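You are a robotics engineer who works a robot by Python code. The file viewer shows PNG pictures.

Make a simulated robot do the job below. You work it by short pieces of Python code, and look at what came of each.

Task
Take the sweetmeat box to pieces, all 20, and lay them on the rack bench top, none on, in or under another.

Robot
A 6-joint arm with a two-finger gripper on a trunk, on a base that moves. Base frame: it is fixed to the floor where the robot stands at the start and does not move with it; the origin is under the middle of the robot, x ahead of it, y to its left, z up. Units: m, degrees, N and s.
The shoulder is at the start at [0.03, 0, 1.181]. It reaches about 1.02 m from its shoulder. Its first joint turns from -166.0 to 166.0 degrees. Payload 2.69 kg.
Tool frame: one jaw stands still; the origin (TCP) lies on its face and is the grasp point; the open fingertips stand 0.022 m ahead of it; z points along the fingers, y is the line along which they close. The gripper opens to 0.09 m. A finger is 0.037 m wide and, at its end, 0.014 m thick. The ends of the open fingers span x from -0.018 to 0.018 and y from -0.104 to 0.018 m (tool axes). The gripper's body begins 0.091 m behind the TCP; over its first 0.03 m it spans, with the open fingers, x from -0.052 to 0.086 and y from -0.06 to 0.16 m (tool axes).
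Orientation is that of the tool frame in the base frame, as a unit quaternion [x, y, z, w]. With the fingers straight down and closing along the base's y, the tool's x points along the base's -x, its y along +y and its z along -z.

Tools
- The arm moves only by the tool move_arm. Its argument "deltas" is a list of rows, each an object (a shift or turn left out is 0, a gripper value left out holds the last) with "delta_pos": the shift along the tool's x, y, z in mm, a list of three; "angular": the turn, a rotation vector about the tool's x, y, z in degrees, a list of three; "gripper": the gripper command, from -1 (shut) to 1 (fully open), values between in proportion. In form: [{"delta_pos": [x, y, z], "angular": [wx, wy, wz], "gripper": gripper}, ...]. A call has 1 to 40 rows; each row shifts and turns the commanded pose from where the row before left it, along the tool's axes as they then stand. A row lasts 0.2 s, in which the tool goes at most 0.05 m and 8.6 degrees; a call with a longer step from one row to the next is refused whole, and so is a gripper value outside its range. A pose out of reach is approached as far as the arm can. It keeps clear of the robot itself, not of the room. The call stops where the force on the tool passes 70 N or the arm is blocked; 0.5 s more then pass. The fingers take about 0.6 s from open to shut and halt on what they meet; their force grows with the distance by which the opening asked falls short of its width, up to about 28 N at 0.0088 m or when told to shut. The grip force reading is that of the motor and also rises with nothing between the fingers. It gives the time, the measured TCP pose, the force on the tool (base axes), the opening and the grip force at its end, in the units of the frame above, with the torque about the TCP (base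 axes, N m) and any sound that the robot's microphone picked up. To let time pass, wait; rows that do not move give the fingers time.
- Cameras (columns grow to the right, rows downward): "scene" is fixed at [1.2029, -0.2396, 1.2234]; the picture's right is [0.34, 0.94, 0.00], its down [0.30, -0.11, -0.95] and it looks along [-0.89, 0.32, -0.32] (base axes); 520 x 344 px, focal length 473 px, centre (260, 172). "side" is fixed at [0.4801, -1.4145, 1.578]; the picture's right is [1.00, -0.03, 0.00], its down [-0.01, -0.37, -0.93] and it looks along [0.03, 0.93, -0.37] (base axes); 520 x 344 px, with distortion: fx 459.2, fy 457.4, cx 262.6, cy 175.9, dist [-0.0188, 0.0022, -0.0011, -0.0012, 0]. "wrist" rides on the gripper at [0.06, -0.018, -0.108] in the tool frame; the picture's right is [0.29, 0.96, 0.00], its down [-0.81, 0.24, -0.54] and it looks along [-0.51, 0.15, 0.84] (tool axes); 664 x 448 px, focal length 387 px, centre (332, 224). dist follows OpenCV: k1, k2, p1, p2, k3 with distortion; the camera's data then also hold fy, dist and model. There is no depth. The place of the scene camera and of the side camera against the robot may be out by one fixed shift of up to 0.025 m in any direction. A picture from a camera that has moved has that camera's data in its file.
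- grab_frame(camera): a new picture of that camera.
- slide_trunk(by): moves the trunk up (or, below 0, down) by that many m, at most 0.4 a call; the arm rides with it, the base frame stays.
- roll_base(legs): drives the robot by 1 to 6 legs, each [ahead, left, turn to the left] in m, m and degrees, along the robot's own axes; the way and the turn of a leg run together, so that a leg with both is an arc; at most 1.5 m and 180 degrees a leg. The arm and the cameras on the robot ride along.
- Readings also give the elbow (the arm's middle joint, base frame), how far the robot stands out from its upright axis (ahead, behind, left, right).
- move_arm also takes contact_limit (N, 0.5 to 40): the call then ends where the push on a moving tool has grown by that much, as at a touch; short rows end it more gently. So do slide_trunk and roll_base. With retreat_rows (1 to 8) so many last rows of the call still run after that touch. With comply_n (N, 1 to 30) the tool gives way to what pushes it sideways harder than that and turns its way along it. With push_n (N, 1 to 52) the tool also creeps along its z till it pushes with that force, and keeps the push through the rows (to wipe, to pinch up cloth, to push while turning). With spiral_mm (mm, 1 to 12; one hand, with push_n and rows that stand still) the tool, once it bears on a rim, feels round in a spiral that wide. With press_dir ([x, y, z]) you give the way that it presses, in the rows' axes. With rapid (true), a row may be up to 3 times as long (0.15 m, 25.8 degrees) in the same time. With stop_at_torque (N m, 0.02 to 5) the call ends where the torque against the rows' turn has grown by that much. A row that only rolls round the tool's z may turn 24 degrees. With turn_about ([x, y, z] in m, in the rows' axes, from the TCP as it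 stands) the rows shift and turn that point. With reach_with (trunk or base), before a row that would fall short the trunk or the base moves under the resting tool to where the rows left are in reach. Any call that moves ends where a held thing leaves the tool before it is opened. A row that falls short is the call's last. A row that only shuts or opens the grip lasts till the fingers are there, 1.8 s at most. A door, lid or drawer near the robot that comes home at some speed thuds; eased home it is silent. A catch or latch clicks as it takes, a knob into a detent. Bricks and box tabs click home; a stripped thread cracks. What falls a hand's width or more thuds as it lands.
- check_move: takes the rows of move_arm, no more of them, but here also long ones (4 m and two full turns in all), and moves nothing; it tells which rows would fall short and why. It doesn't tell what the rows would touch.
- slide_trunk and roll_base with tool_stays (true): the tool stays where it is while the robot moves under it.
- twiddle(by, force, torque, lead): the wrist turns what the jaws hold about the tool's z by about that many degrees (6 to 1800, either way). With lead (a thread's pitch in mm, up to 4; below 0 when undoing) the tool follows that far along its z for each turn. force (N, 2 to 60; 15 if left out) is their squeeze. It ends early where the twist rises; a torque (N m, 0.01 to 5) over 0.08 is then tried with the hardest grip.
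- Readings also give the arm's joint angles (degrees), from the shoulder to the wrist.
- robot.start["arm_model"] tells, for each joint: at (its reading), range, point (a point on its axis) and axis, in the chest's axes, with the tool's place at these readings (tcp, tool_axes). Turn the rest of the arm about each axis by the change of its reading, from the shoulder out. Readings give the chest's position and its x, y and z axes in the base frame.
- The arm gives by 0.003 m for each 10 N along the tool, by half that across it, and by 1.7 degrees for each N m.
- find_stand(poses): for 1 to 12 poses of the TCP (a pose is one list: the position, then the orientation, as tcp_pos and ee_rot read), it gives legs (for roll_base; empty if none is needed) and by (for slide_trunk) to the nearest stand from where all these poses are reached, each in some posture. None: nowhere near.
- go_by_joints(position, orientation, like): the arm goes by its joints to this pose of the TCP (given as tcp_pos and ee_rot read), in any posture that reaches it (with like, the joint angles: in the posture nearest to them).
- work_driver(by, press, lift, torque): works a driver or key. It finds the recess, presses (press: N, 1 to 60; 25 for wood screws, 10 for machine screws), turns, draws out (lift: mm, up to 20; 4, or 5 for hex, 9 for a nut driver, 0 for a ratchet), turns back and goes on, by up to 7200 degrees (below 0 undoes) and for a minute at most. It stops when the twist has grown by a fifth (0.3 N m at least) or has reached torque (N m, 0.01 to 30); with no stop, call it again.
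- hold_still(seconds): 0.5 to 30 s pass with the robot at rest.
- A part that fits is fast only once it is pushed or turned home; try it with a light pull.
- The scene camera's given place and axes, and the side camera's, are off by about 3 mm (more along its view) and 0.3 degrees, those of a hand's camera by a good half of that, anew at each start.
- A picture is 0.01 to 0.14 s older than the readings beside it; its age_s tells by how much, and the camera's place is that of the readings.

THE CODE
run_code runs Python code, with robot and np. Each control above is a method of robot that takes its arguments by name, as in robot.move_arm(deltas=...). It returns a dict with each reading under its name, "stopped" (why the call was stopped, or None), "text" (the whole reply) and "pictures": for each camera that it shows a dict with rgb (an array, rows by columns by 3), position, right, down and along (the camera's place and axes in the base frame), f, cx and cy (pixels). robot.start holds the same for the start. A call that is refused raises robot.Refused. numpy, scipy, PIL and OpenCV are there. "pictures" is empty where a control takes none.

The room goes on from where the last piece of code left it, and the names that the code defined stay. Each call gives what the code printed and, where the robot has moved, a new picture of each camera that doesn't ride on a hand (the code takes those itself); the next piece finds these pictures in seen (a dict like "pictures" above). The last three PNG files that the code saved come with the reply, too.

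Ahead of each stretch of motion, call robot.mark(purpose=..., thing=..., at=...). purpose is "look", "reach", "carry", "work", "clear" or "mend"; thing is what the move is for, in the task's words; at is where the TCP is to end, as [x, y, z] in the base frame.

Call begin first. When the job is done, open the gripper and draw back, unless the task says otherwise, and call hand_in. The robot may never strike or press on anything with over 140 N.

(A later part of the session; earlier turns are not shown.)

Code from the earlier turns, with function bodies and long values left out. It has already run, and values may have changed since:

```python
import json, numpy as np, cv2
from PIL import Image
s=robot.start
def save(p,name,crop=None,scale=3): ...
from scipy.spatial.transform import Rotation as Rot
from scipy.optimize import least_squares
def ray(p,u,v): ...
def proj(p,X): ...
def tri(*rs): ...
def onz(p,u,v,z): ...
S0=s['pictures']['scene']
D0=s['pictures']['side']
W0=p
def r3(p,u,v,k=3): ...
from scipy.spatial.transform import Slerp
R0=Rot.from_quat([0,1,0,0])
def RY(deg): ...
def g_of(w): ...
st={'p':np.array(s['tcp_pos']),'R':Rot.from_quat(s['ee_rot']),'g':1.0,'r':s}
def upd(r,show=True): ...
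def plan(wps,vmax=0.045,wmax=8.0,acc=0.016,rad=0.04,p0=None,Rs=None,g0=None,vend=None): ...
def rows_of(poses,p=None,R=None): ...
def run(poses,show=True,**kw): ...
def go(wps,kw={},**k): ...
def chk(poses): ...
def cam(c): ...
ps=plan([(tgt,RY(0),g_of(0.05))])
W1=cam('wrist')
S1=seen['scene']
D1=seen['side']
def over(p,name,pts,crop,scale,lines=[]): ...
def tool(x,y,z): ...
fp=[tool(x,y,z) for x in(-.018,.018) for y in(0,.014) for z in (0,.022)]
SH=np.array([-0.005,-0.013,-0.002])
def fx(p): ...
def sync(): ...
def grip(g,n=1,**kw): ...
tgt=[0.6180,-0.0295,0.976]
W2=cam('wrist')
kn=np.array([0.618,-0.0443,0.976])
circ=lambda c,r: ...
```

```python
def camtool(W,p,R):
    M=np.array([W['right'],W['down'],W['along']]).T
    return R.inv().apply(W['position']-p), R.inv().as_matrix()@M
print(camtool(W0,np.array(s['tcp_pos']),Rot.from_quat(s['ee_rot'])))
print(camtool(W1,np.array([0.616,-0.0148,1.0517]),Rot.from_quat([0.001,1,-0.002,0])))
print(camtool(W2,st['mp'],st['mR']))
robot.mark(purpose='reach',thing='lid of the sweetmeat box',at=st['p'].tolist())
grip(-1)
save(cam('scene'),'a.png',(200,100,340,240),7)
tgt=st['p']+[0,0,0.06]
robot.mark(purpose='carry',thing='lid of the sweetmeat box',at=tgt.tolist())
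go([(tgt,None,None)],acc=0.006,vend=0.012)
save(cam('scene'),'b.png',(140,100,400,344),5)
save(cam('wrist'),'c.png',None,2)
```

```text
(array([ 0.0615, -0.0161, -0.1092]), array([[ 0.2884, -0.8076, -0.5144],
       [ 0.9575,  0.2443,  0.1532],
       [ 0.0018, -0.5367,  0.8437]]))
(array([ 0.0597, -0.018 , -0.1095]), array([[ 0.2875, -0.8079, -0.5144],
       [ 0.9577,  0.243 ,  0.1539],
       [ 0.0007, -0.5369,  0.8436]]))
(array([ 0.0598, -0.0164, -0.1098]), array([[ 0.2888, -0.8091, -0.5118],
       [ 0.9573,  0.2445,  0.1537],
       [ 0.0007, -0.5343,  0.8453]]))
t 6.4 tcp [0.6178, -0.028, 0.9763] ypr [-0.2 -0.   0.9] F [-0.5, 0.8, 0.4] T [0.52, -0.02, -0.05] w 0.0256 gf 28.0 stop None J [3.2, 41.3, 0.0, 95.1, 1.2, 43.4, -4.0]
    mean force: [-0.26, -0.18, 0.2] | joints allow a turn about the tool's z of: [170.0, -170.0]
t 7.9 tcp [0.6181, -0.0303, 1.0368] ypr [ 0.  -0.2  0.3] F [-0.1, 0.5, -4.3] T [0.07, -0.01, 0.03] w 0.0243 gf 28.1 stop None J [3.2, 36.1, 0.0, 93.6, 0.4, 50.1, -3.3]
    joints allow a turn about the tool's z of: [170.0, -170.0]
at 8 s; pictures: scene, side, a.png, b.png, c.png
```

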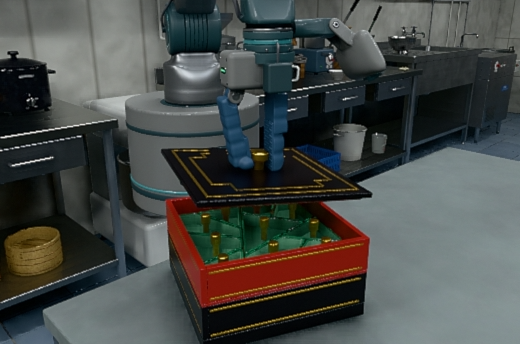

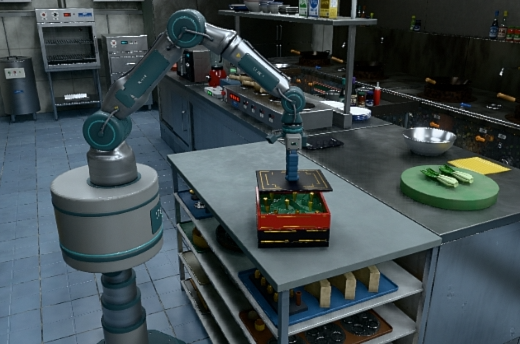

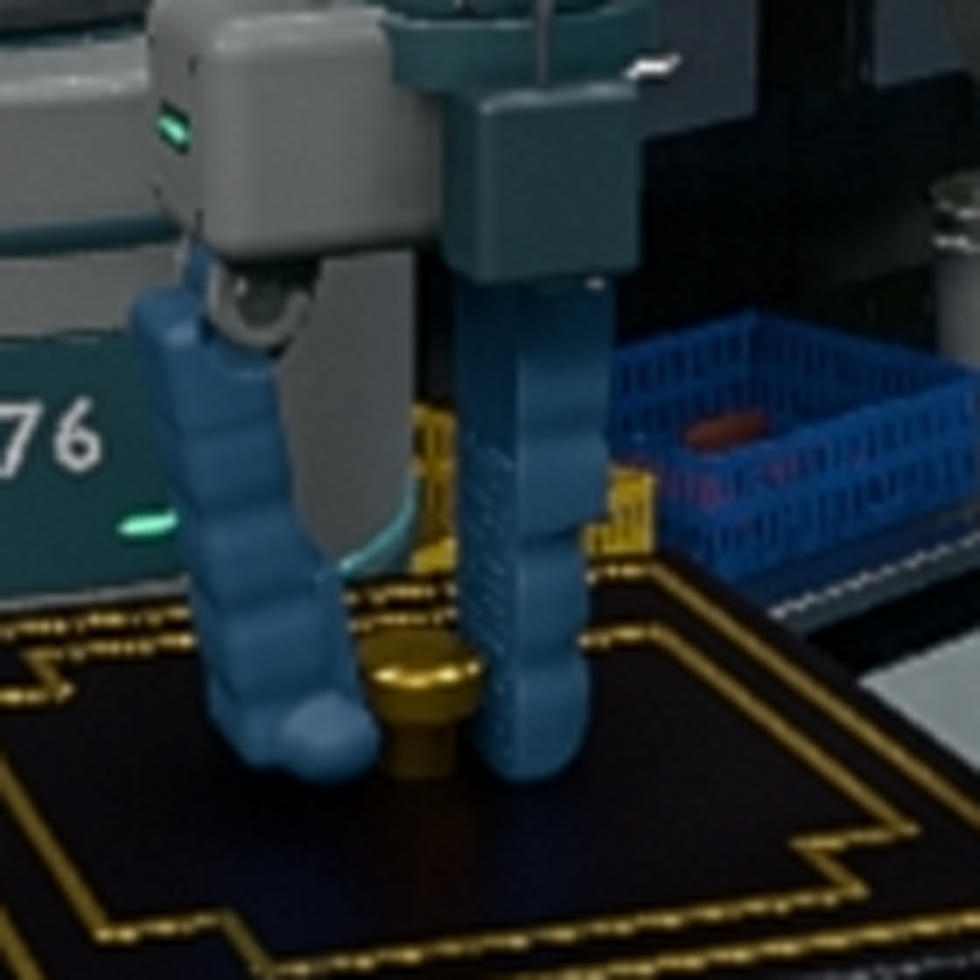

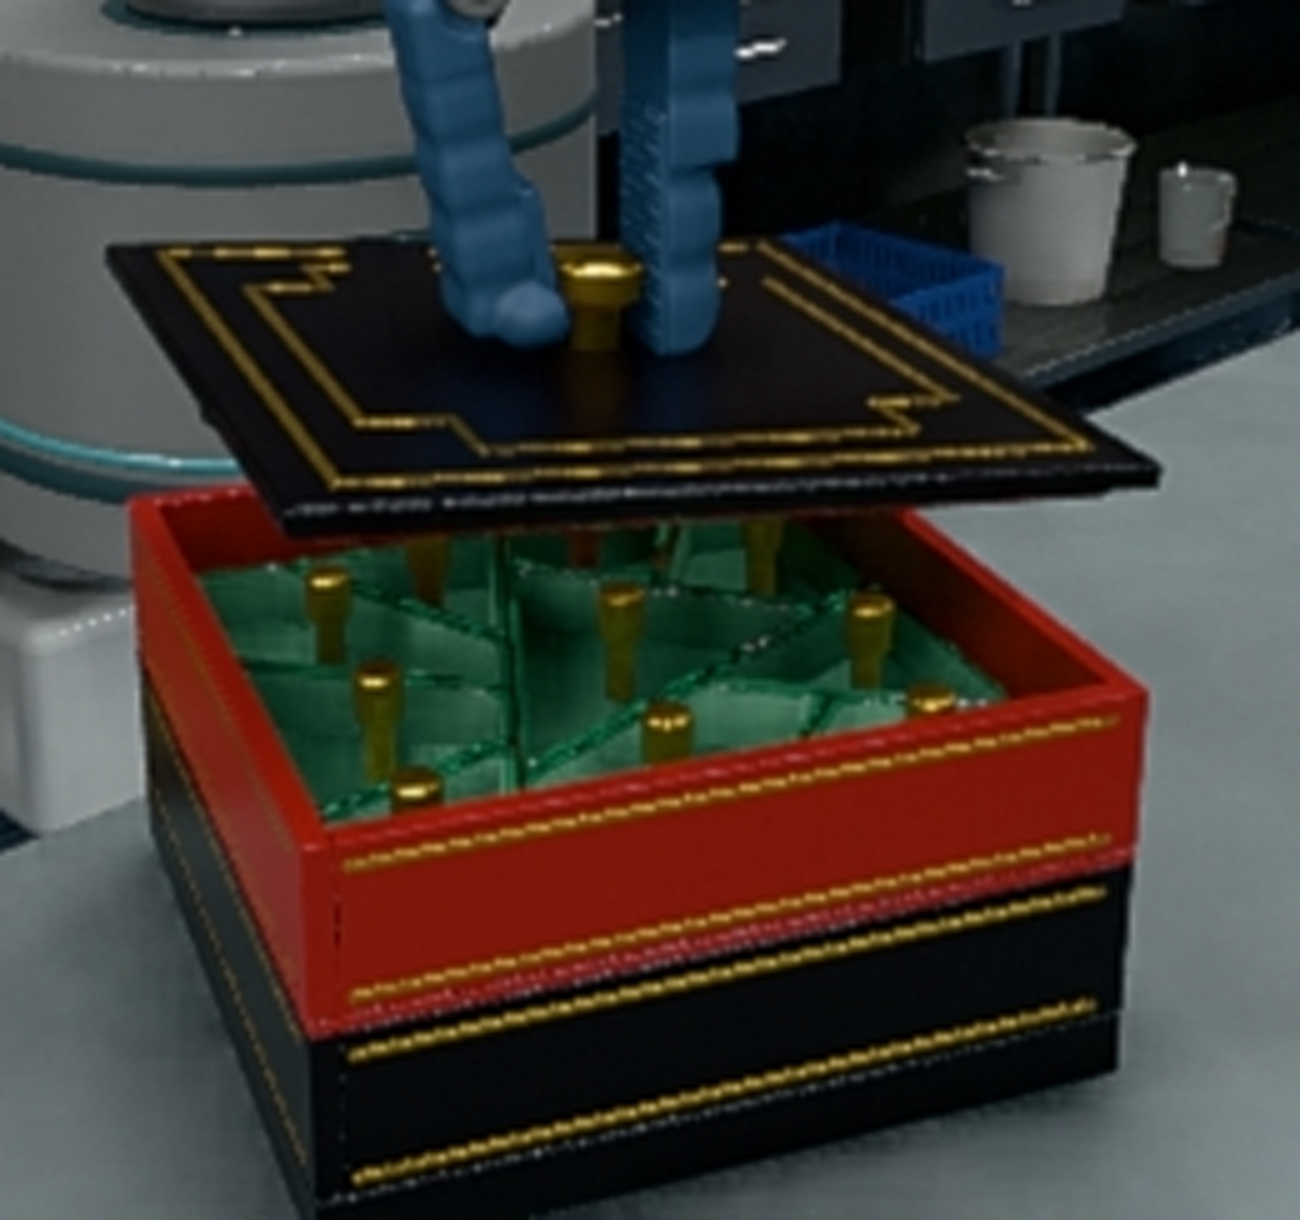

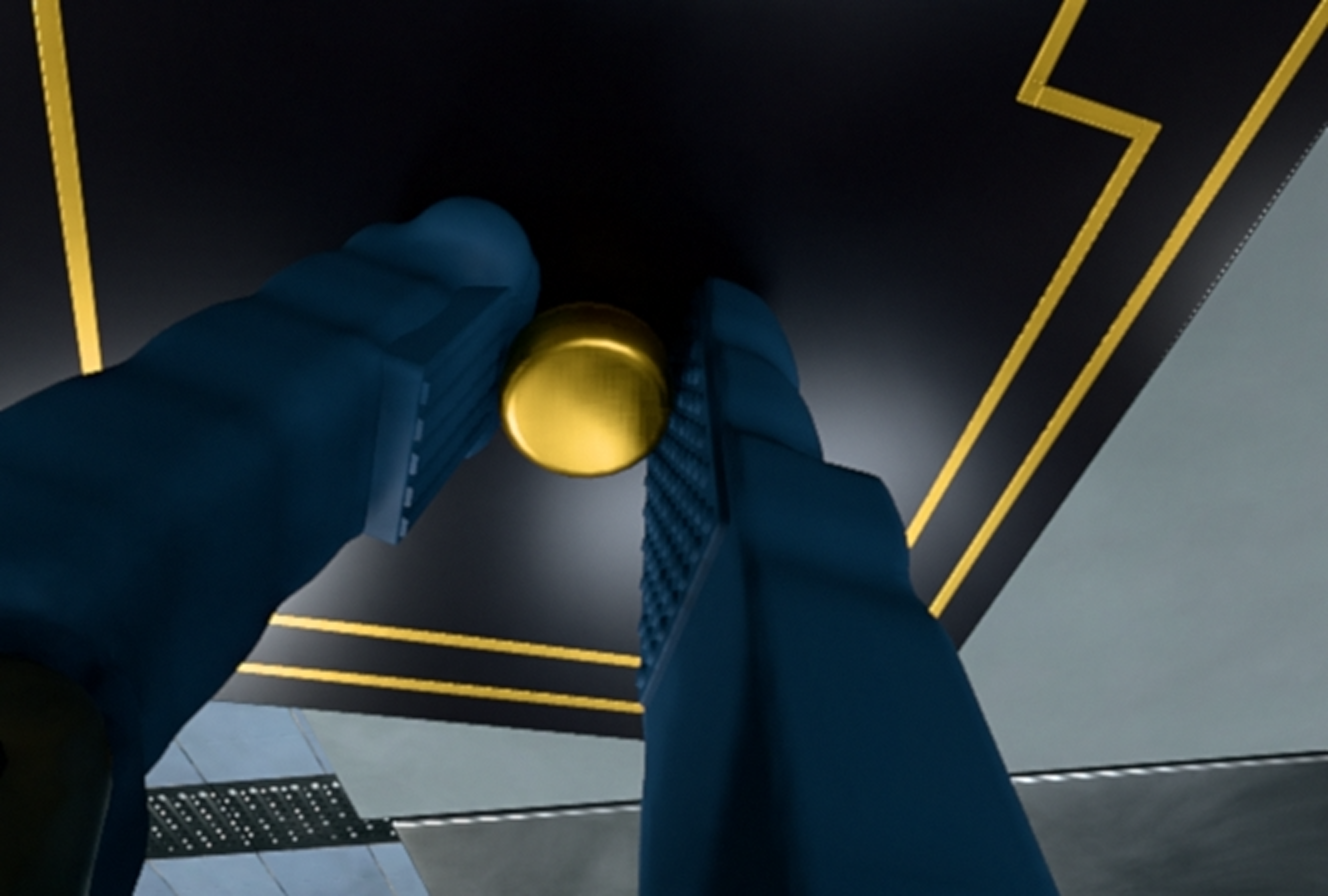

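```python
S3=fx(cam('scene'));D3=fx(cam('side'));W3=cam('wrist')
save(D3,'a.png',(240,150,350,260),10)
save(S3,'b.png',(150,130,390,260),6)
A=np.radians(23.3);NH=np.array([np.cos(A),np.sin(A),0]);TH=np.array([-np.sin(A),np.cos(A),0])
def tn(t,n,z=0): return t*TH+n*NH+np.array([0,0,z])
h=0.111
obs=[((-h,-h),(140+108/5,100+246/5)),((h,-h),(140+285/5,100+513/5)),((h,h),(140+1160/5,100+464/5))]
def res(x):
    R=Rot.from_rotvec(x[3:]);o=[]
    for (a,b),uv in obs: o+=list(proj(S3,x[:3]+R.apply([a,b,0]))[0]-uv)
    o+=list(proj(S3,x[:3]+R.apply([0,0,0.027]))[0]-(140+602/5,100+262/5))
    o+=[(x[0]-0.617)*300]
    return o
q=least_squares(res,[0.617,-0.044,1.01,0,0,0]);print(q.x[:3],np.degrees(q.x[3:]),q.fun)
lidp,lidR=q.x[:3],Rot.from_rotvec(q.x[3:])
L=[lidp+lidR.apply([a,b,0]) for a,b in[(-h,-h),(h,-h),(h,h),(-h,h),(-h,-h)]]
over(W3,'c.png',[],(0,0,664,448),2,[L])
over(D3,'a.png',[],(240,150,350,260),10,[L])
```

```text
[ 0.6193 -0.0458  1.0144] [-5.2523 -0.3673  0.7436] [ 0.7869  0.7474  0.554   0.0045 -0.3449  0.7898 -1.1297 -1.6245  0.6781]
at 8 s; pictures: b.png, c.png, a.png
```

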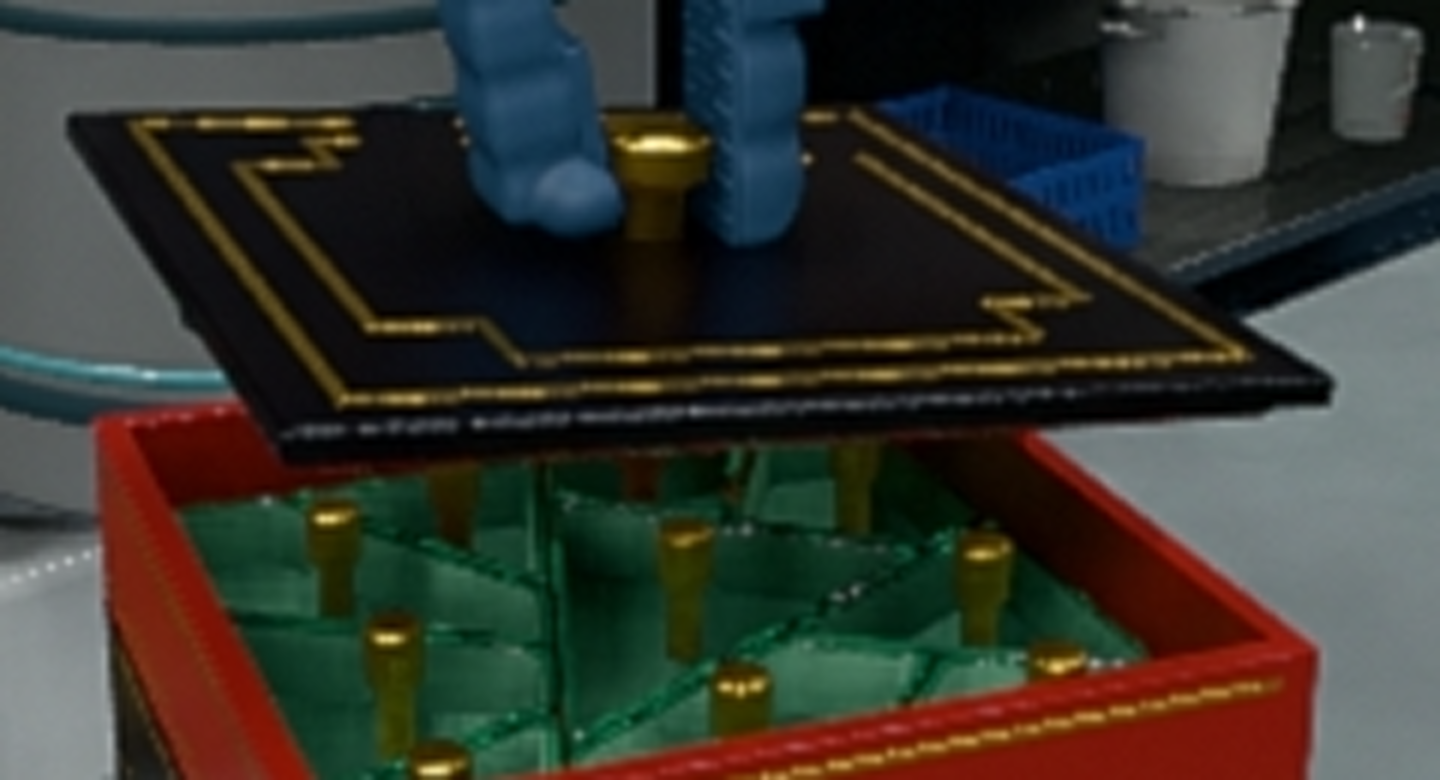

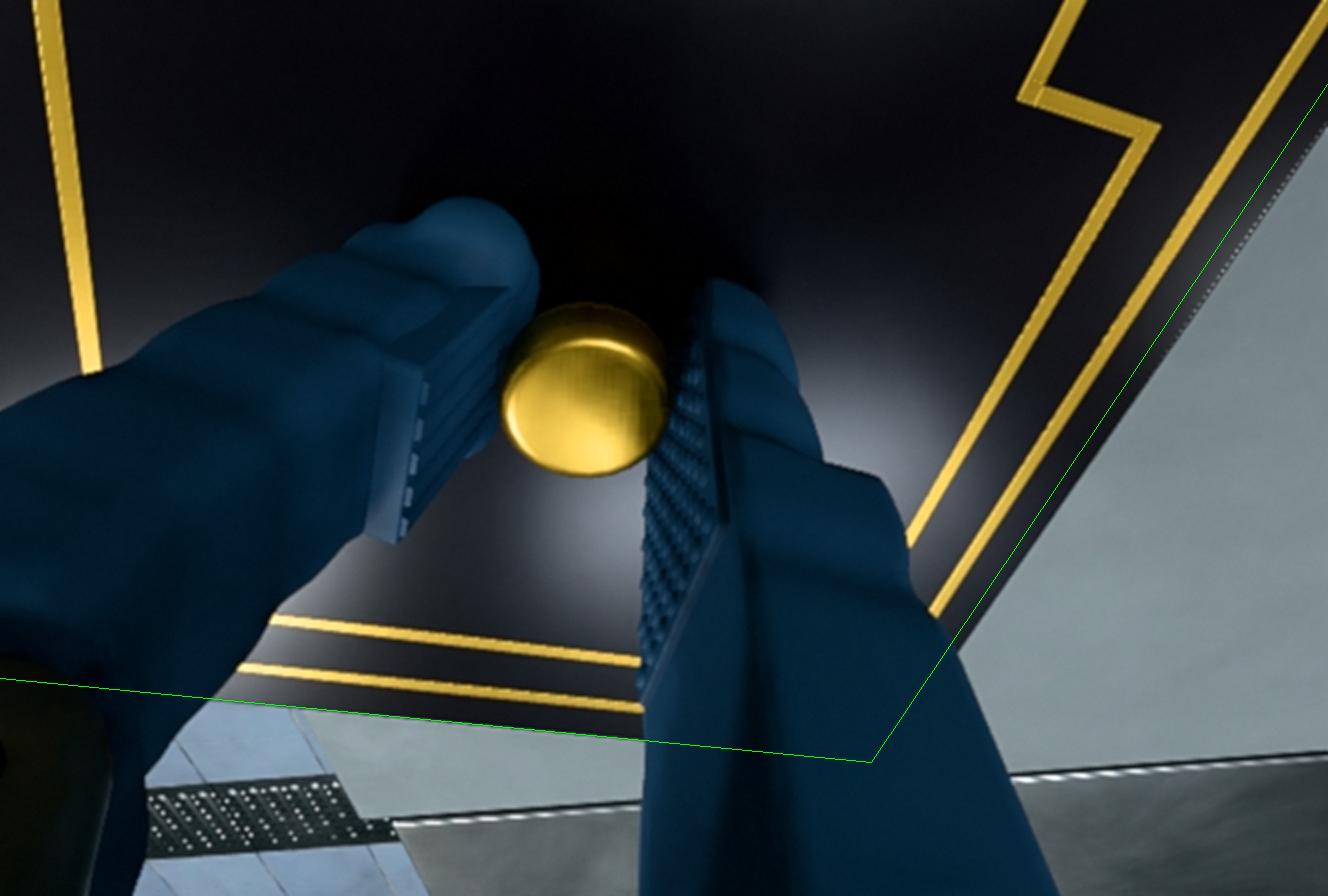

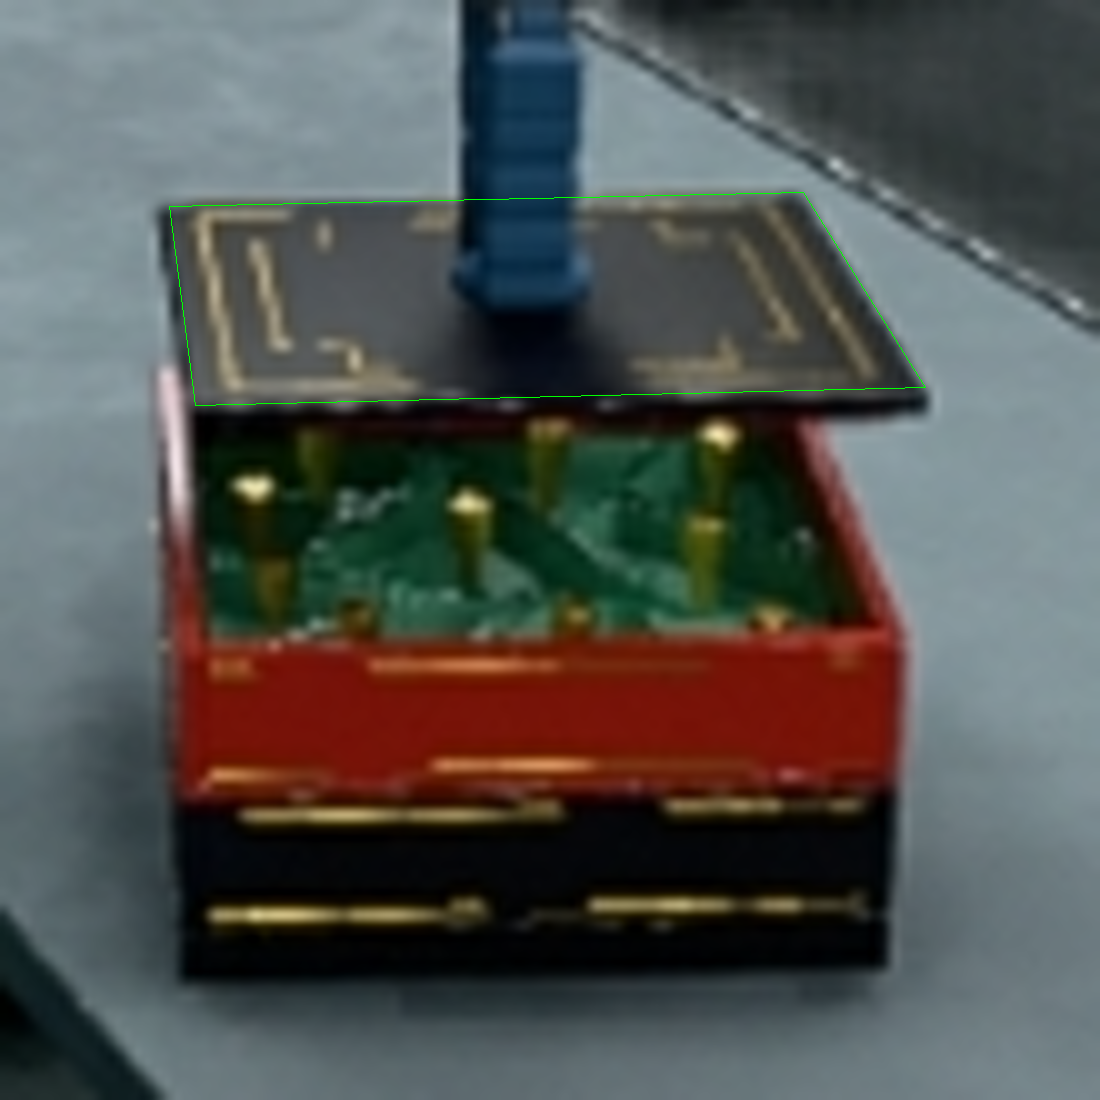

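```python
# lid pose in tool frame
Tp=st['mR'].inv().apply(lidp-st['mp']);TR=st['mR'].inv()*lidR
Rl=Rot.from_euler('z',23.3,degrees=True);Rt=Rl*TR.inv()
ZT=0.818
def lid_tcp(zl): return tn(0.555,0.505,zl)-Rt.apply(Tp)
end=lid_tcp(ZT+0.013)
# keep dead-reckoned orientation, re-base position
st['p']=st['mp'].copy();st['R']=st['mR']
mid=st['p']+(end-st['p'])*0.35;mid[2]=1.04
Rm=Slerp([0,1],Rot.from_quat([st['R'].as_quat(),Rt.as_quat()]))(0.4)
ps=plan([(mid,Rm,None),(end+[0.01,-0.02,0.06],Rt,None),(end+[0,0,0.014],Rt,None)],rad=0.08,acc=0.012,vend=0.008)
print(end,len(ps),chk(ps+[(end-[0,0,0.01],Rt,-1)]))
robot.mark(purpose='carry',thing='lid of the sweetmeat box',at=end.tolist())
run(ps)
def lower(d,lim=2.0,step=0.004):
    n=int(np.ceil(d/step))
    return run([(st['p']-[0,0,d*(i+1)/n],st['R'],st['g']) for i in range(n)],contact_limit=lim)
lower(0.024,2.5)
save(cam('wrist'),'c.png',None,2)
save(cam('side'),'a.png',(150,60,350,260),5)
save(cam('scene'),'b.png',(150,160,390,344),6)
```

```text
[0.2383 0.7214 0.8547] 24 every row is in reach
t 13.5 tcp [0.2375, 0.7228, 0.8649] ypr [22.8  2.4  4.8] F [-0.3, -0.1, -3.7] T [0.06, 0.0, 0.0] w 0.0243 gf 27.9 stop None J [-72.8, 70.5, 0.0, 53.0, 4.7, 52.4, 47.2]
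    joints allow a turn about the tool's z of: [120.0, -220.0]
t 14.9 tcp [0.2369, 0.7212, 0.8564] ypr [22.8  2.3  5. ] F [-0.4, 0.1, -3.1] T [0.03, 0.03, 0.0] w 0.0243 gf 28.0 stop stopped in row 4: the force on the tool changed by as much as was asked; the commanded pose now lies on the row's line, as far along as the tool got J [-72.8, 71.2, 0.0, 53.1, 4.8, 51.3, 47.1]
    joints allow a turn about the tool's z of: [120.0, -220.0] | stopped in row 4: the force on the tool changed by as much as was asked; the commanded pose now lies on the row's line, as far along as the tool got
at 15 s; pictures: scene, side, c.png, a.png, b.png
```

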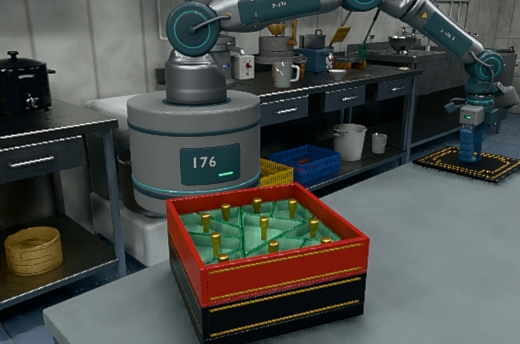

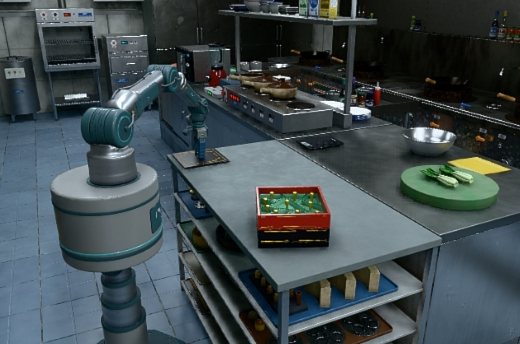

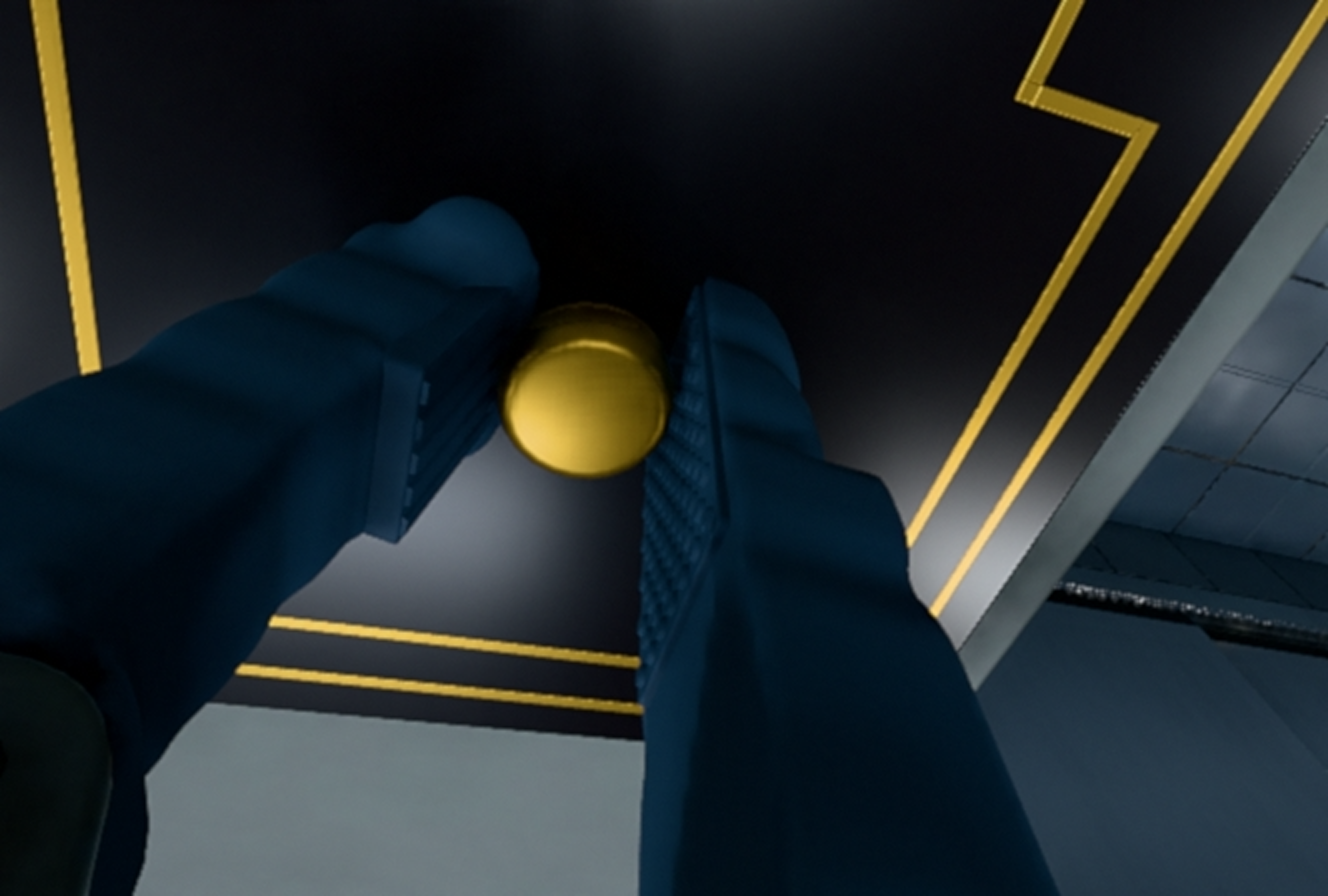

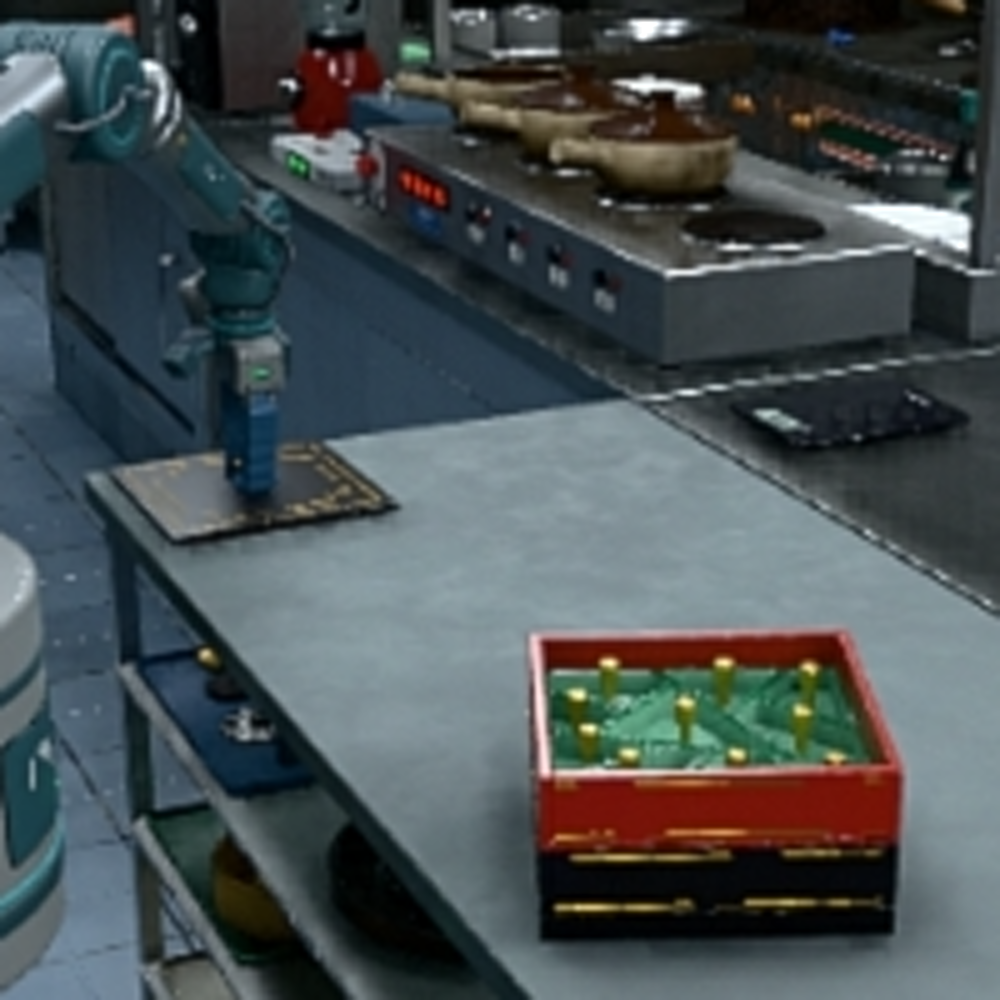

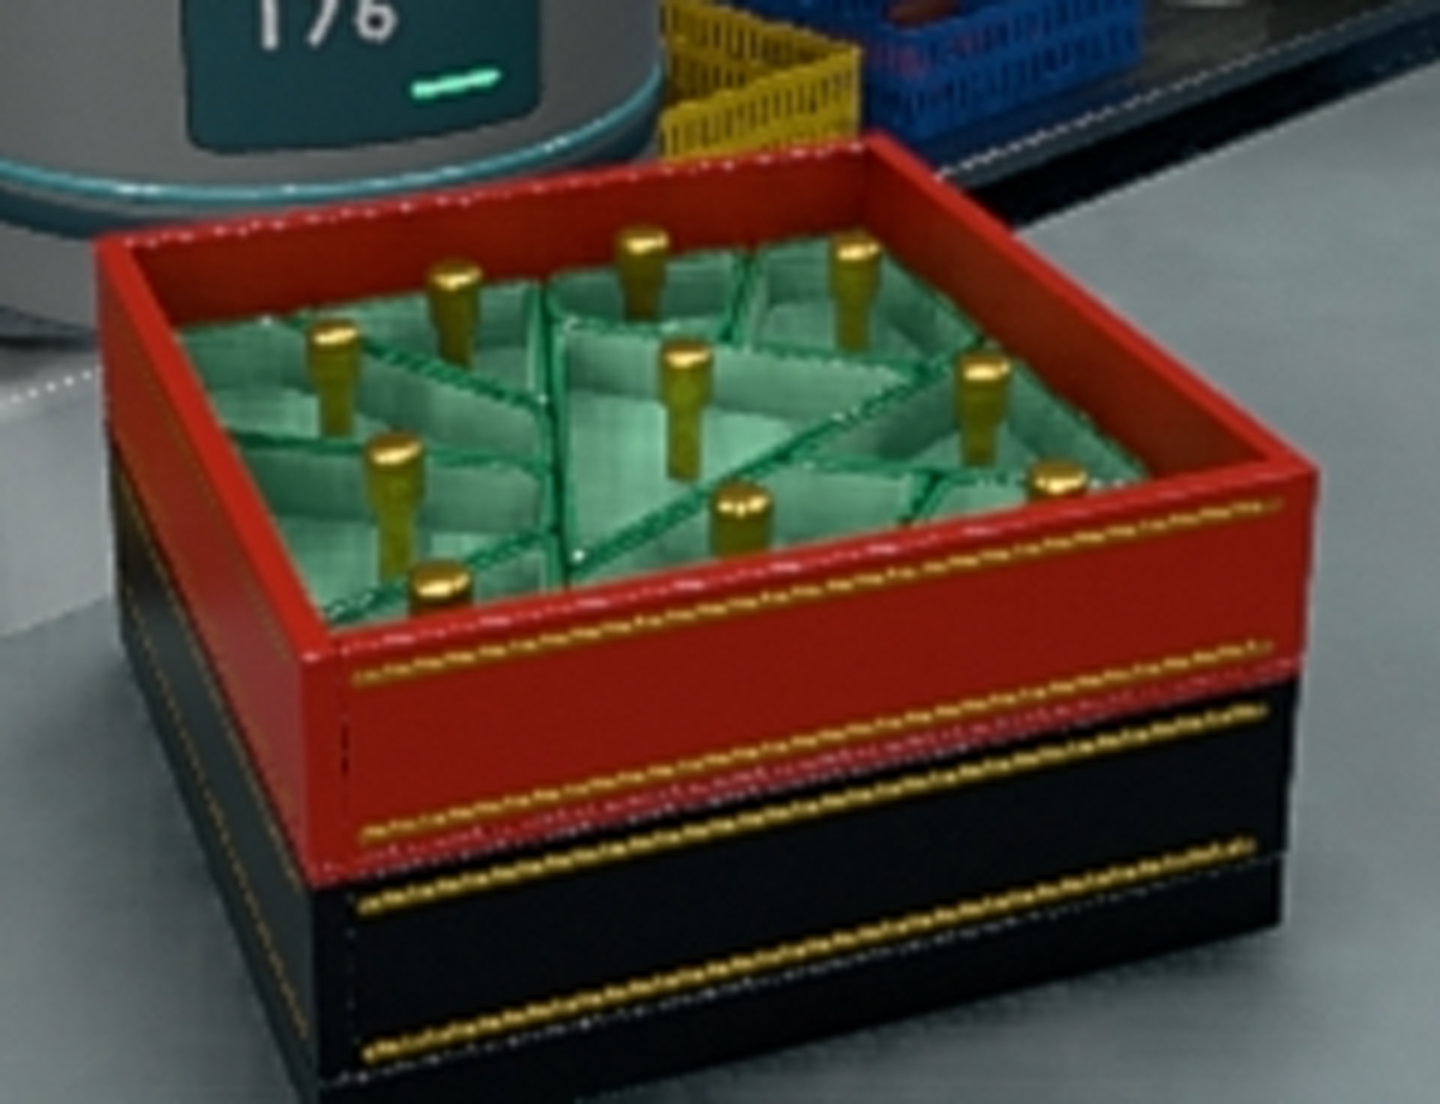

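```python
S4=fx(cam('scene'));D4=fx(cam('side'))
sp=dict(A=(334,333),B=(455,271),C=(643,240),D=(856,246),E=(685,352),F=(394,447),G=(982,363),H=(441,577),I=(742,496),J=(1057,474))
dp=[(609,663),(722,663),(809,668),(576,695),(685,704),(802,711),(588,731),(629,755),(736,755),(835,760)]
peg={}
for k,(u,v) in sp.items():
    r=ray(S4,150+u/6,160+v/6)
    c=[tri(r,ray(D4,150+a/5,60+b/5)) for a,b in dp]
    c=[x for x in c if 0.92<x[0][2]<0.945]
    c.sort(key=lambda x:x[1][0]);print(k,c[0]);peg[k]=c[0][0]
def ortho(p,z,x0=0.48,x1=0.76,y0=-0.18,y1=0.10,res=0.0003):
    xs=np.arange(x1,x0,-res);ys=np.arange(y1,y0,-res)
    X,Y=np.meshgrid(xs,ys,indexing='ij')
    uv=proj(p,np.c_[X.ravel(),Y.ravel(),np.full(X.size,z)])-0.5
    return cv2.remap(p['rgb'],uv[:,0].reshape(X.shape).astype(np.float32),uv[:,1].reshape(X.shape).astype(np.float32),cv2.INTER_CUBIC)
for nm,uv in dict(rim=(874,134),inner=(868,146),dishcorner=(860,235)).items(): print(nm,onz(S4,150+uv[0]/6,160+uv[1]/6,0.942))
Image.fromarray(ortho(S4,0.915)).save('a.png')
```

```text
A (array([ 0.5626, -0.1083,  0.9309]), [0.0008, 0.0008])
B (array([ 0.5379, -0.0702,  0.9313]), [0.0018, 0.0018])
C (array([ 0.5325, -0.0159,  0.9314]), [0.0008, 0.0008])
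D (array([0.5576, 0.0355, 0.9321]), [0.0008, 0.0008])
E (array([ 0.6048, -0.031 ,  0.9312]), [0.0014, 0.0014])
F (array([ 0.6308, -0.1112,  0.9314]), [0.0011, 0.0011])
G (array([0.6363, 0.034 , 0.9319]), [0.0011, 0.0011])
H (array([ 0.693, -0.118,  0.931]), [0.002, 0.002])
I (array([ 0.6816, -0.0464,  0.9319]), [0.0015, 0.0015])
J (array([0.6957, 0.0233, 0.9321]), [0.0013, 0.0013])
rim [0.5025 0.0653 0.942 ]
inner [0.511  0.0597 0.942 ]
dishcorner [0.5713 0.0306 0.942 ]
at 15 s; pictures: a.png
```

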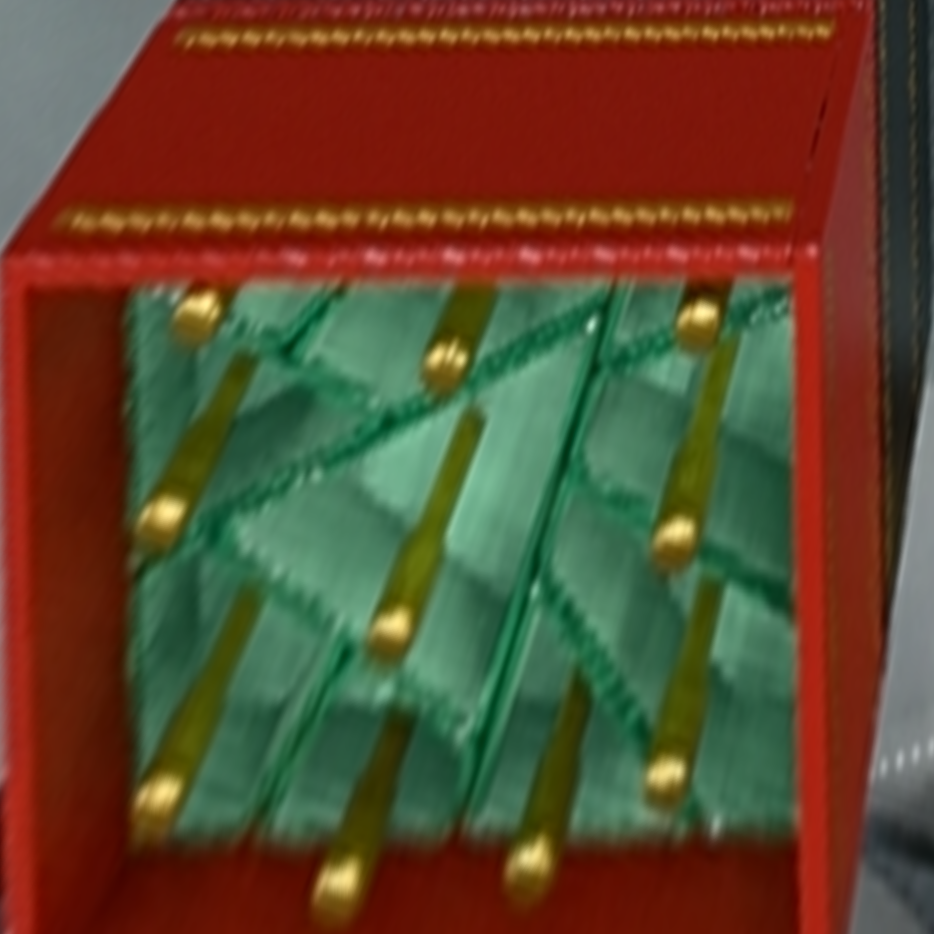

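```python
Mct=np.array([[0.2883,-0.8082,-0.5135],[0.9575,0.2439,0.1536],[0.001,-0.536,0.8442]])
u_,_,vt=np.linalg.svd(Mct);Mct=u_@vt
pct=np.array([0.0603,-0.0170,-0.1092])
WT={'position':pct,'right':Mct[:,0],'down':Mct[:,1],'along':Mct[:,2],'f':387.2,'cx':332.,'cy':224.}
ob={0.0501:[(293,325),(286,508),(356,238)],0.0452:[(317,335),(308,512),(388,247)],0.0243:[(420,372),(398,542),(508,287)]}
def rot2(p,c,a):
    d=np.array(p)-c;return c+np.array([d[0]*np.cos(a)+d[1]*np.sin(a),-d[0]*np.sin(a)+d[1]*np.cos(a)])
def res(x):
    c=x[:2];hw=x[2];o=[]
    for a,(w,uv) in zip([x[7],0,x[8]],ob.items()):
        for P,xx,m in zip([x[3:5],x[3:5],x[5:7]],[hw,-hw,hw],uv):
            o+=list(proj(WT,np.r_[xx,rot2(P,c,a)])[0]-np.array(m)/2)
    return o
q=least_squares(res,[-0.05,-0.078,0.012,-0.045,-0.02,-0.045,0.01,-0.05,0.22]);print(q.x,np.degrees(q.x[7:]),np.abs(q.fun).max())
def onx(u,v,x):
    o,d=ray(WT,u/2,v/2);return o+d*(x-o[0])/d[0]
def ony(u,v,y):
    o,d=ray(WT,u/2,v/2);return o+d*(y-o[1])/d[1]
print('fixed',onx(698,287,0.013),onx(718,523,0.013),onx(650,422,-0.013),onx(640,700,-0.013))
def prof(S,p,R,x,name=None):
    res=0.00015;ys=np.arange(-0.09,0.035,res);zs=np.arange(-0.10,0.04,res)
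    Z,Y=np.meshgrid(zs,ys,indexing='ij')
    uv=proj(S,p+R.apply(np.c_[np.full(Y.size,x),Y.ravel(),Z.ravel()]))-0.5
    a=cv2.remap(S['rgb'],uv[:,0].reshape(Y.shape).astype(np.float32),uv[:,1].reshape(Y.shape).astype(np.float32),cv2.INTER_CUBIC)
    a=np.clip(a*1.6,0,255).astype(np.uint8)
    for y in np.arange(-0.09,0.035,0.01):
        for z in np.arange(-0.1,0.04,0.01):
            cv2.circle(a,(int((y+0.09)/res),int((z+0.1)/res)),3 if abs(y)+abs(z)<1e-6 else 1,(255,255,0),-1)
    return a
a=prof(fx(S1),np.array([0.616,-0.0148,1.0517]),R0,-0.014)
b=prof(S3,np.array([0.6181,-0.0303,1.0368]),R0,-0.014)
Image.fromarray(np.hstack([a,b])).save('a.png')
```

```text
[-0.0488 -0.0878  0.0134 -0.0446 -0.0266 -0.0461  0.0042 -0.0483  0.2048] [-2.7697 11.734 ] 1.1180968143487462
fixed [0.013  0.0036 0.0266] [ 0.013   0.0032 -0.0436] [-0.013   0.0021  0.0194] [-0.013   0.002  -0.0467]
at 15 s; pictures: a.png
```

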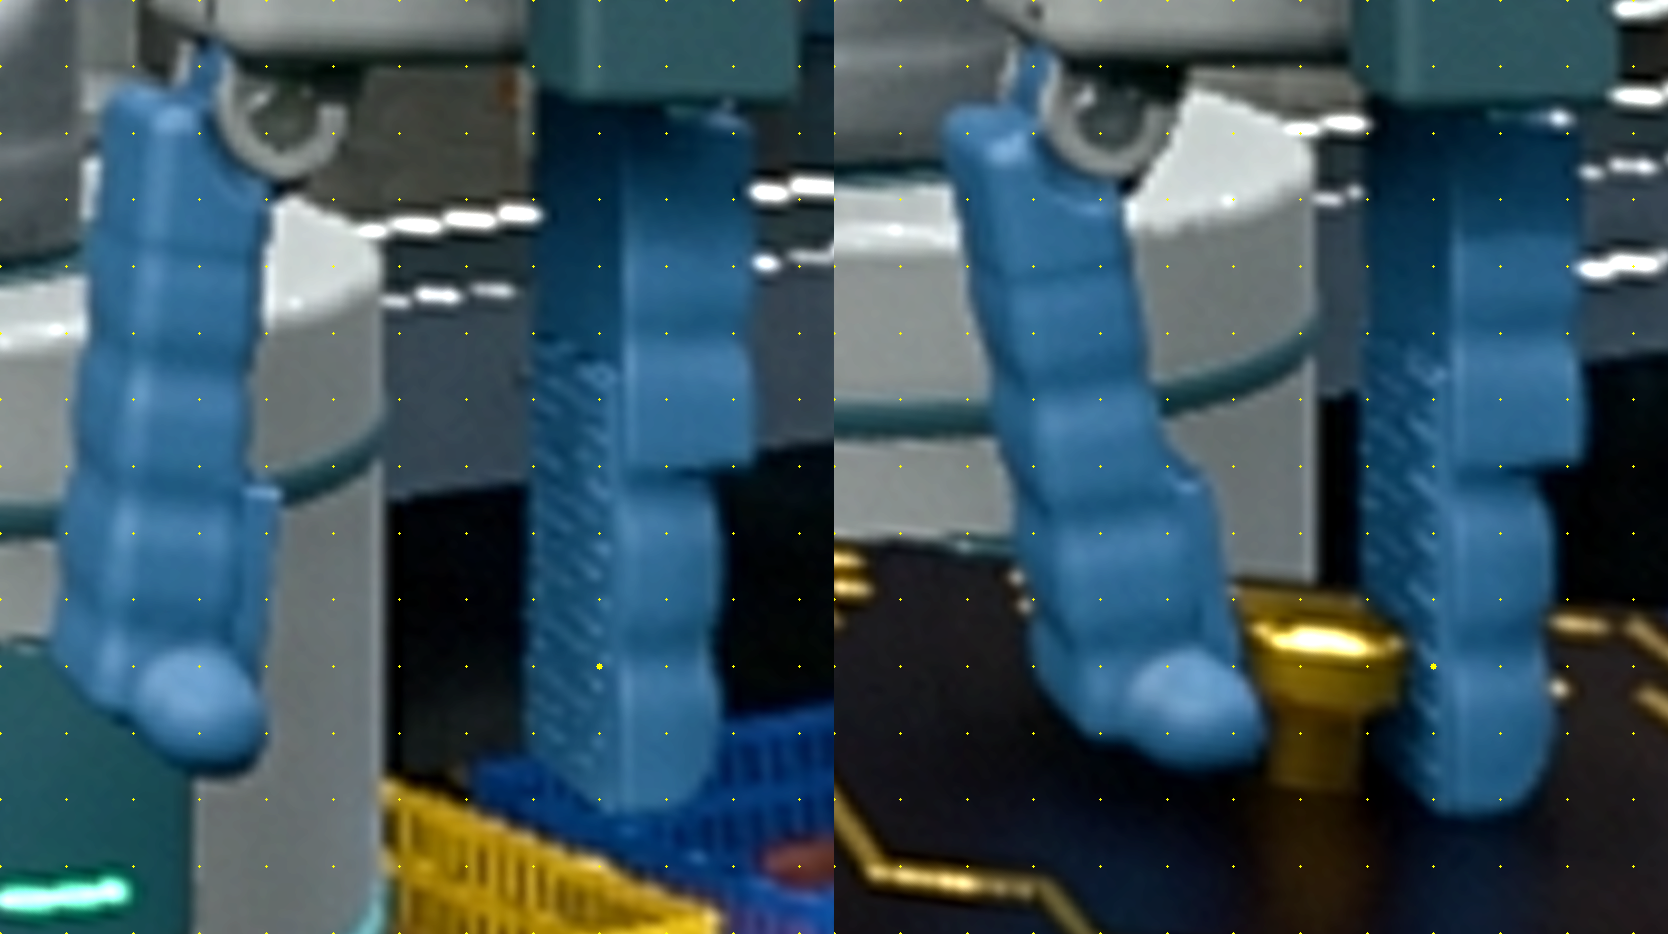

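```python
import time
ZR=0.9165
def o2w(c,r):
    P=np.array([0.76-0.0003*r,0.10-0.0003*c,0.915]);o=S4['position']
    return (o+(P-o)*(ZR-o[2])/(P[2]-o[2]))[:2]
Ls={1:((463,825),(618,285)),2:((130,575),(600,305)),3:((205,535),(478,755)),4:((345,640),(255,830)),5:((535,580),(700,825)),6:((565,475),(795,595)),7:((600,365),(795,300)),8:((385,410),(135,290)),9:((290,350),(345,285))}
Ls={k:(o2w(*a),o2w(*b)) for k,(a,b) in Ls.items()}
def clip(poly,a,b,inside):
    n=np.array([b[1]-a[1],a[0]-b[0]]);n/=np.linalg.norm(n)
    if n@(inside-a)<0:n=-n
    out=[]
    for i in range(len(poly)):
        P,Q=poly[i],poly[(i+1)%len(poly)];dp_,dq=n@(P-a),n@(Q-a)
        if dp_>=0: out.append(P)
        if dp_*dq<0: out.append(P+(Q-P)*dp_/(dp_-dq))
    return np.array(out)
def sq(c,h,ang):
    R=np.array([[np.cos(ang),-np.sin(ang)],[np.sin(ang),np.cos(ang)]]);return c+np.array([[-h,-h],[h,-h],[h,h],[-h,h]])@R.T
BC=np.array([0.6165,-0.0445]);BA=np.radians(0.8)
IN=sq(BC,0.1045,BA)
use=dict(A=[1,5,6],B=[1,5],C=[1,3,4],D=[2,3,4],E=[1,2,3],F=[1,6,7],G=[2,8],H=[1,7],I=[1,2,8,9],J=[8,9])
def polys(Ls,use,peg,IN):
    out={}
    for k,ls in use.items():
        P=IN.copy()
        for l in ls:P=clip(P,*Ls[l],peg[k][:2])
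        out[k]=P
    return out
PO=polys(Ls,use,peg,IN)
def centroid(P):
    x,y=P.T;x1,y1=np.roll(P,-1,0).T;c=x*y1-x1*y;return np.array([((x+x1)*c).sum(),((y+y1)*c).sum()])/(3*c.sum()),c.sum()/2
def inside_d(P,X):
    E=np.roll(P,-1,0)-P;N=np.c_[-E[:,1],E[:,0]];N/=np.linalg.norm(N,axis=1)[:,None]
    return ((np.atleast_2d(X)[:,None,:]-P[None])*N[None]).sum(2).min(1)
def rect(c,yaw,x0,x1,y0,y1):
    a=np.radians(yaw);ex=np.array([np.cos(a),np.sin(a)]);ey=np.array([-np.sin(a),np.cos(a)])
    return np.array([c+x*ex+y*ey for x,y in[(x0,y0),(x1,y0),(x1,y1),(x0,y1)]])
for k,P in PO.items():
    c=peg[k][:2];best=[]
    for yaw in range(-180,180,5):
        f=inside_d(P,rect(c,yaw,-.014,.014,.007,.022)).min()-0.003
        m=inside_d(sq(BC,0.105,BA),rect(c,yaw,-.021,.021,-.040,-.006)).min()
        best.append((round(min(f,m)*1000,1),yaw,round(f*1000,1),round(m*1000,1)))
    best.sort(reverse=True)
    print(k,'cen-peg',(centroid(P)[0]-c)*1000,'area',round(centroid(P)[1]*1e4,1),'inr',round(inside_d(P,c)[0]*1000,1),best[:5])
over(S4,'a.png',[peg[k] for k in peg],(150,160,390,344),6,[[np.r_[p,ZR] for p in list(P)+[P[0]]] for P in PO.values()])
```

```text
A cen-peg [ 1.2388 -2.3444] area 57.7 inr 24.2 [(np.float64(12.9), 160, np.float64(12.9), np.float64(32.8)), (np.float64(12.5), 155, np.float64(12.5), np.float64(34.0)), (np.float64(12.2), 165, np.float64(12.2), np.float64(31.7)), (np.float64(11.7), 150, np.float64(11.7), np.float64(35.3)), (np.float64(10.6), 170, np.float64(10.6), np.float64(30.7))]
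B cen-peg [ 0.253  -0.6211] area 28.5 inr 21.3 [(np.float64(0.3), 90, np.float64(0.3), np.float64(31.7)), (np.float64(-0.4), 95, np.float64(-0.4), np.float64(30.5)), (np.float64(-0.8), 85, np.float64(-0.8), np.float64(29.9)), (np.float64(-1.4), 100, np.float64(-1.4), np.float64(28.6)), (np.float64(-1.7), 80, np.float64(-1.7), np.float64(28.0))]
C cen-peg [0.3741 3.6925] area 24.3 inr 20.9 [(np.float64(-2.2), 15, np.float64(-2.2), np.float64(2.5)), (np.float64(-2.3), 0, np.float64(-2.3), np.float64(-0.2)), (np.float64(-2.4), 10, np.float64(-2.4), np.float64(1.6)), (np.float64(-2.5), 5, np.float64(-2.5), np.float64(0.9)), (np.float64(-2.6), 20, np.float64(-2.6), np.float64(3.5))]
D cen-peg [-2.5245 -1.3614] area 41.6 inr 23.7 [(np.float64(3.9), 85, np.float64(4.5), np.float64(3.9)), (np.float64(3.7), -85, np.float64(5.1), np.float64(3.7)), (np.float64(3.3), 90, np.float64(5.5), np.float64(3.3)), (np.float64(3.3), -80, np.float64(3.3), np.float64(4.3)), (np.float64(2.8), 80, np.float64(2.8), np.float64(4.7))]
E cen-peg [-0.7369 -0.0258] area 70.8 inr 32.6 [(np.float64(18.9), 50, np.float64(18.9), np.float64(72.5)), (np.float64(18.7), 55, np.float64(18.7), np.float64(71.7)), (np.float64(17.9), 45, np.float64(17.9), np.float64(73.5)), (np.float64(17.7), 60, np.float64(17.7), np.float64(71.4)), (np.float64(17.1), 40, np.float64(17.1), np.float64(74.4))]
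F cen-peg [-0.6084 -6.5431] area 48.1 inr 28.1 [(np.float64(12.5), -180, np.float64(12.5), np.float64(43.9)), (np.float64(11.7), -175, np.float64(11.7), np.float64(42.6)), (np.float64(11.4), 175, np.float64(11.4), np.float64(42.0)), (np.float64(10.7), -170, np.float64(10.7), np.float64(40.7)), (np.float64(10.4), 170, np.float64(10.4), np.float64(40.1))]
G cen-peg [-1.4226 -1.1567] area 35.6 inr 25.1 [(np.float64(1.1), 0, np.float64(1.1), np.float64(32.5)), (np.float64(0.3), 5, np.float64(0.3), np.float64(31.2)), (np.float64(-0.0), 60, np.float64(-0.0), np.float64(11.8)), (np.float64(-0.0), -5, np.float64(-0.0), np.float64(30.6)), (np.float64(-0.1), 65, np.float64(-0.1), np.float64(10.5))]
H cen-peg [-1.6563  1.332 ] area 32.9 inr 26.1 [(np.float64(4.0), -175, np.float64(4.0), np.float64(9.0)), (np.float64(3.6), -90, np.float64(3.6), np.float64(9.5)), (np.float64(3.0), -170, np.float64(3.0), np.float64(9.7)), (np.float64(2.8), -180, np.float64(2.8), np.float64(8.0)), (np.float64(2.7), -95, np.float64(2.7), np.float64(10.2))]
I cen-peg [0.9452 0.5784] area 53.5 inr 26.2 [(np.float64(11.1), -135, np.float64(11.1), np.float64(29.1)), (np.float64(10.7), -130, np.float64(10.7), np.float64(30.8)), (np.float64(10.7), -140, np.float64(10.7), np.float64(27.5)), (np.float64(9.9), -125, np.float64(9.9), np.float64(32.6)), (np.float64(9.9), -145, np.float64(9.9), np.float64(26.0))]
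J cen-peg [-0.6317 -4.2684] area 43.7 inr 24.4 [(np.float64(4.6), -5, np.float64(5.2), np.float64(4.6)), (np.float64(4.0), 0, np.float64(7.1), np.float64(4.0)), (np.float64(3.5), -10, np.float64(3.5), np.float64(5.4)), (np.float64(1.9), -15, np.float64(1.9), np.float64(6.3)), (np.float64(1.0), 5, np.float64(6.9), np.float64(1.0))]
at 15 s; pictures: a.png
```

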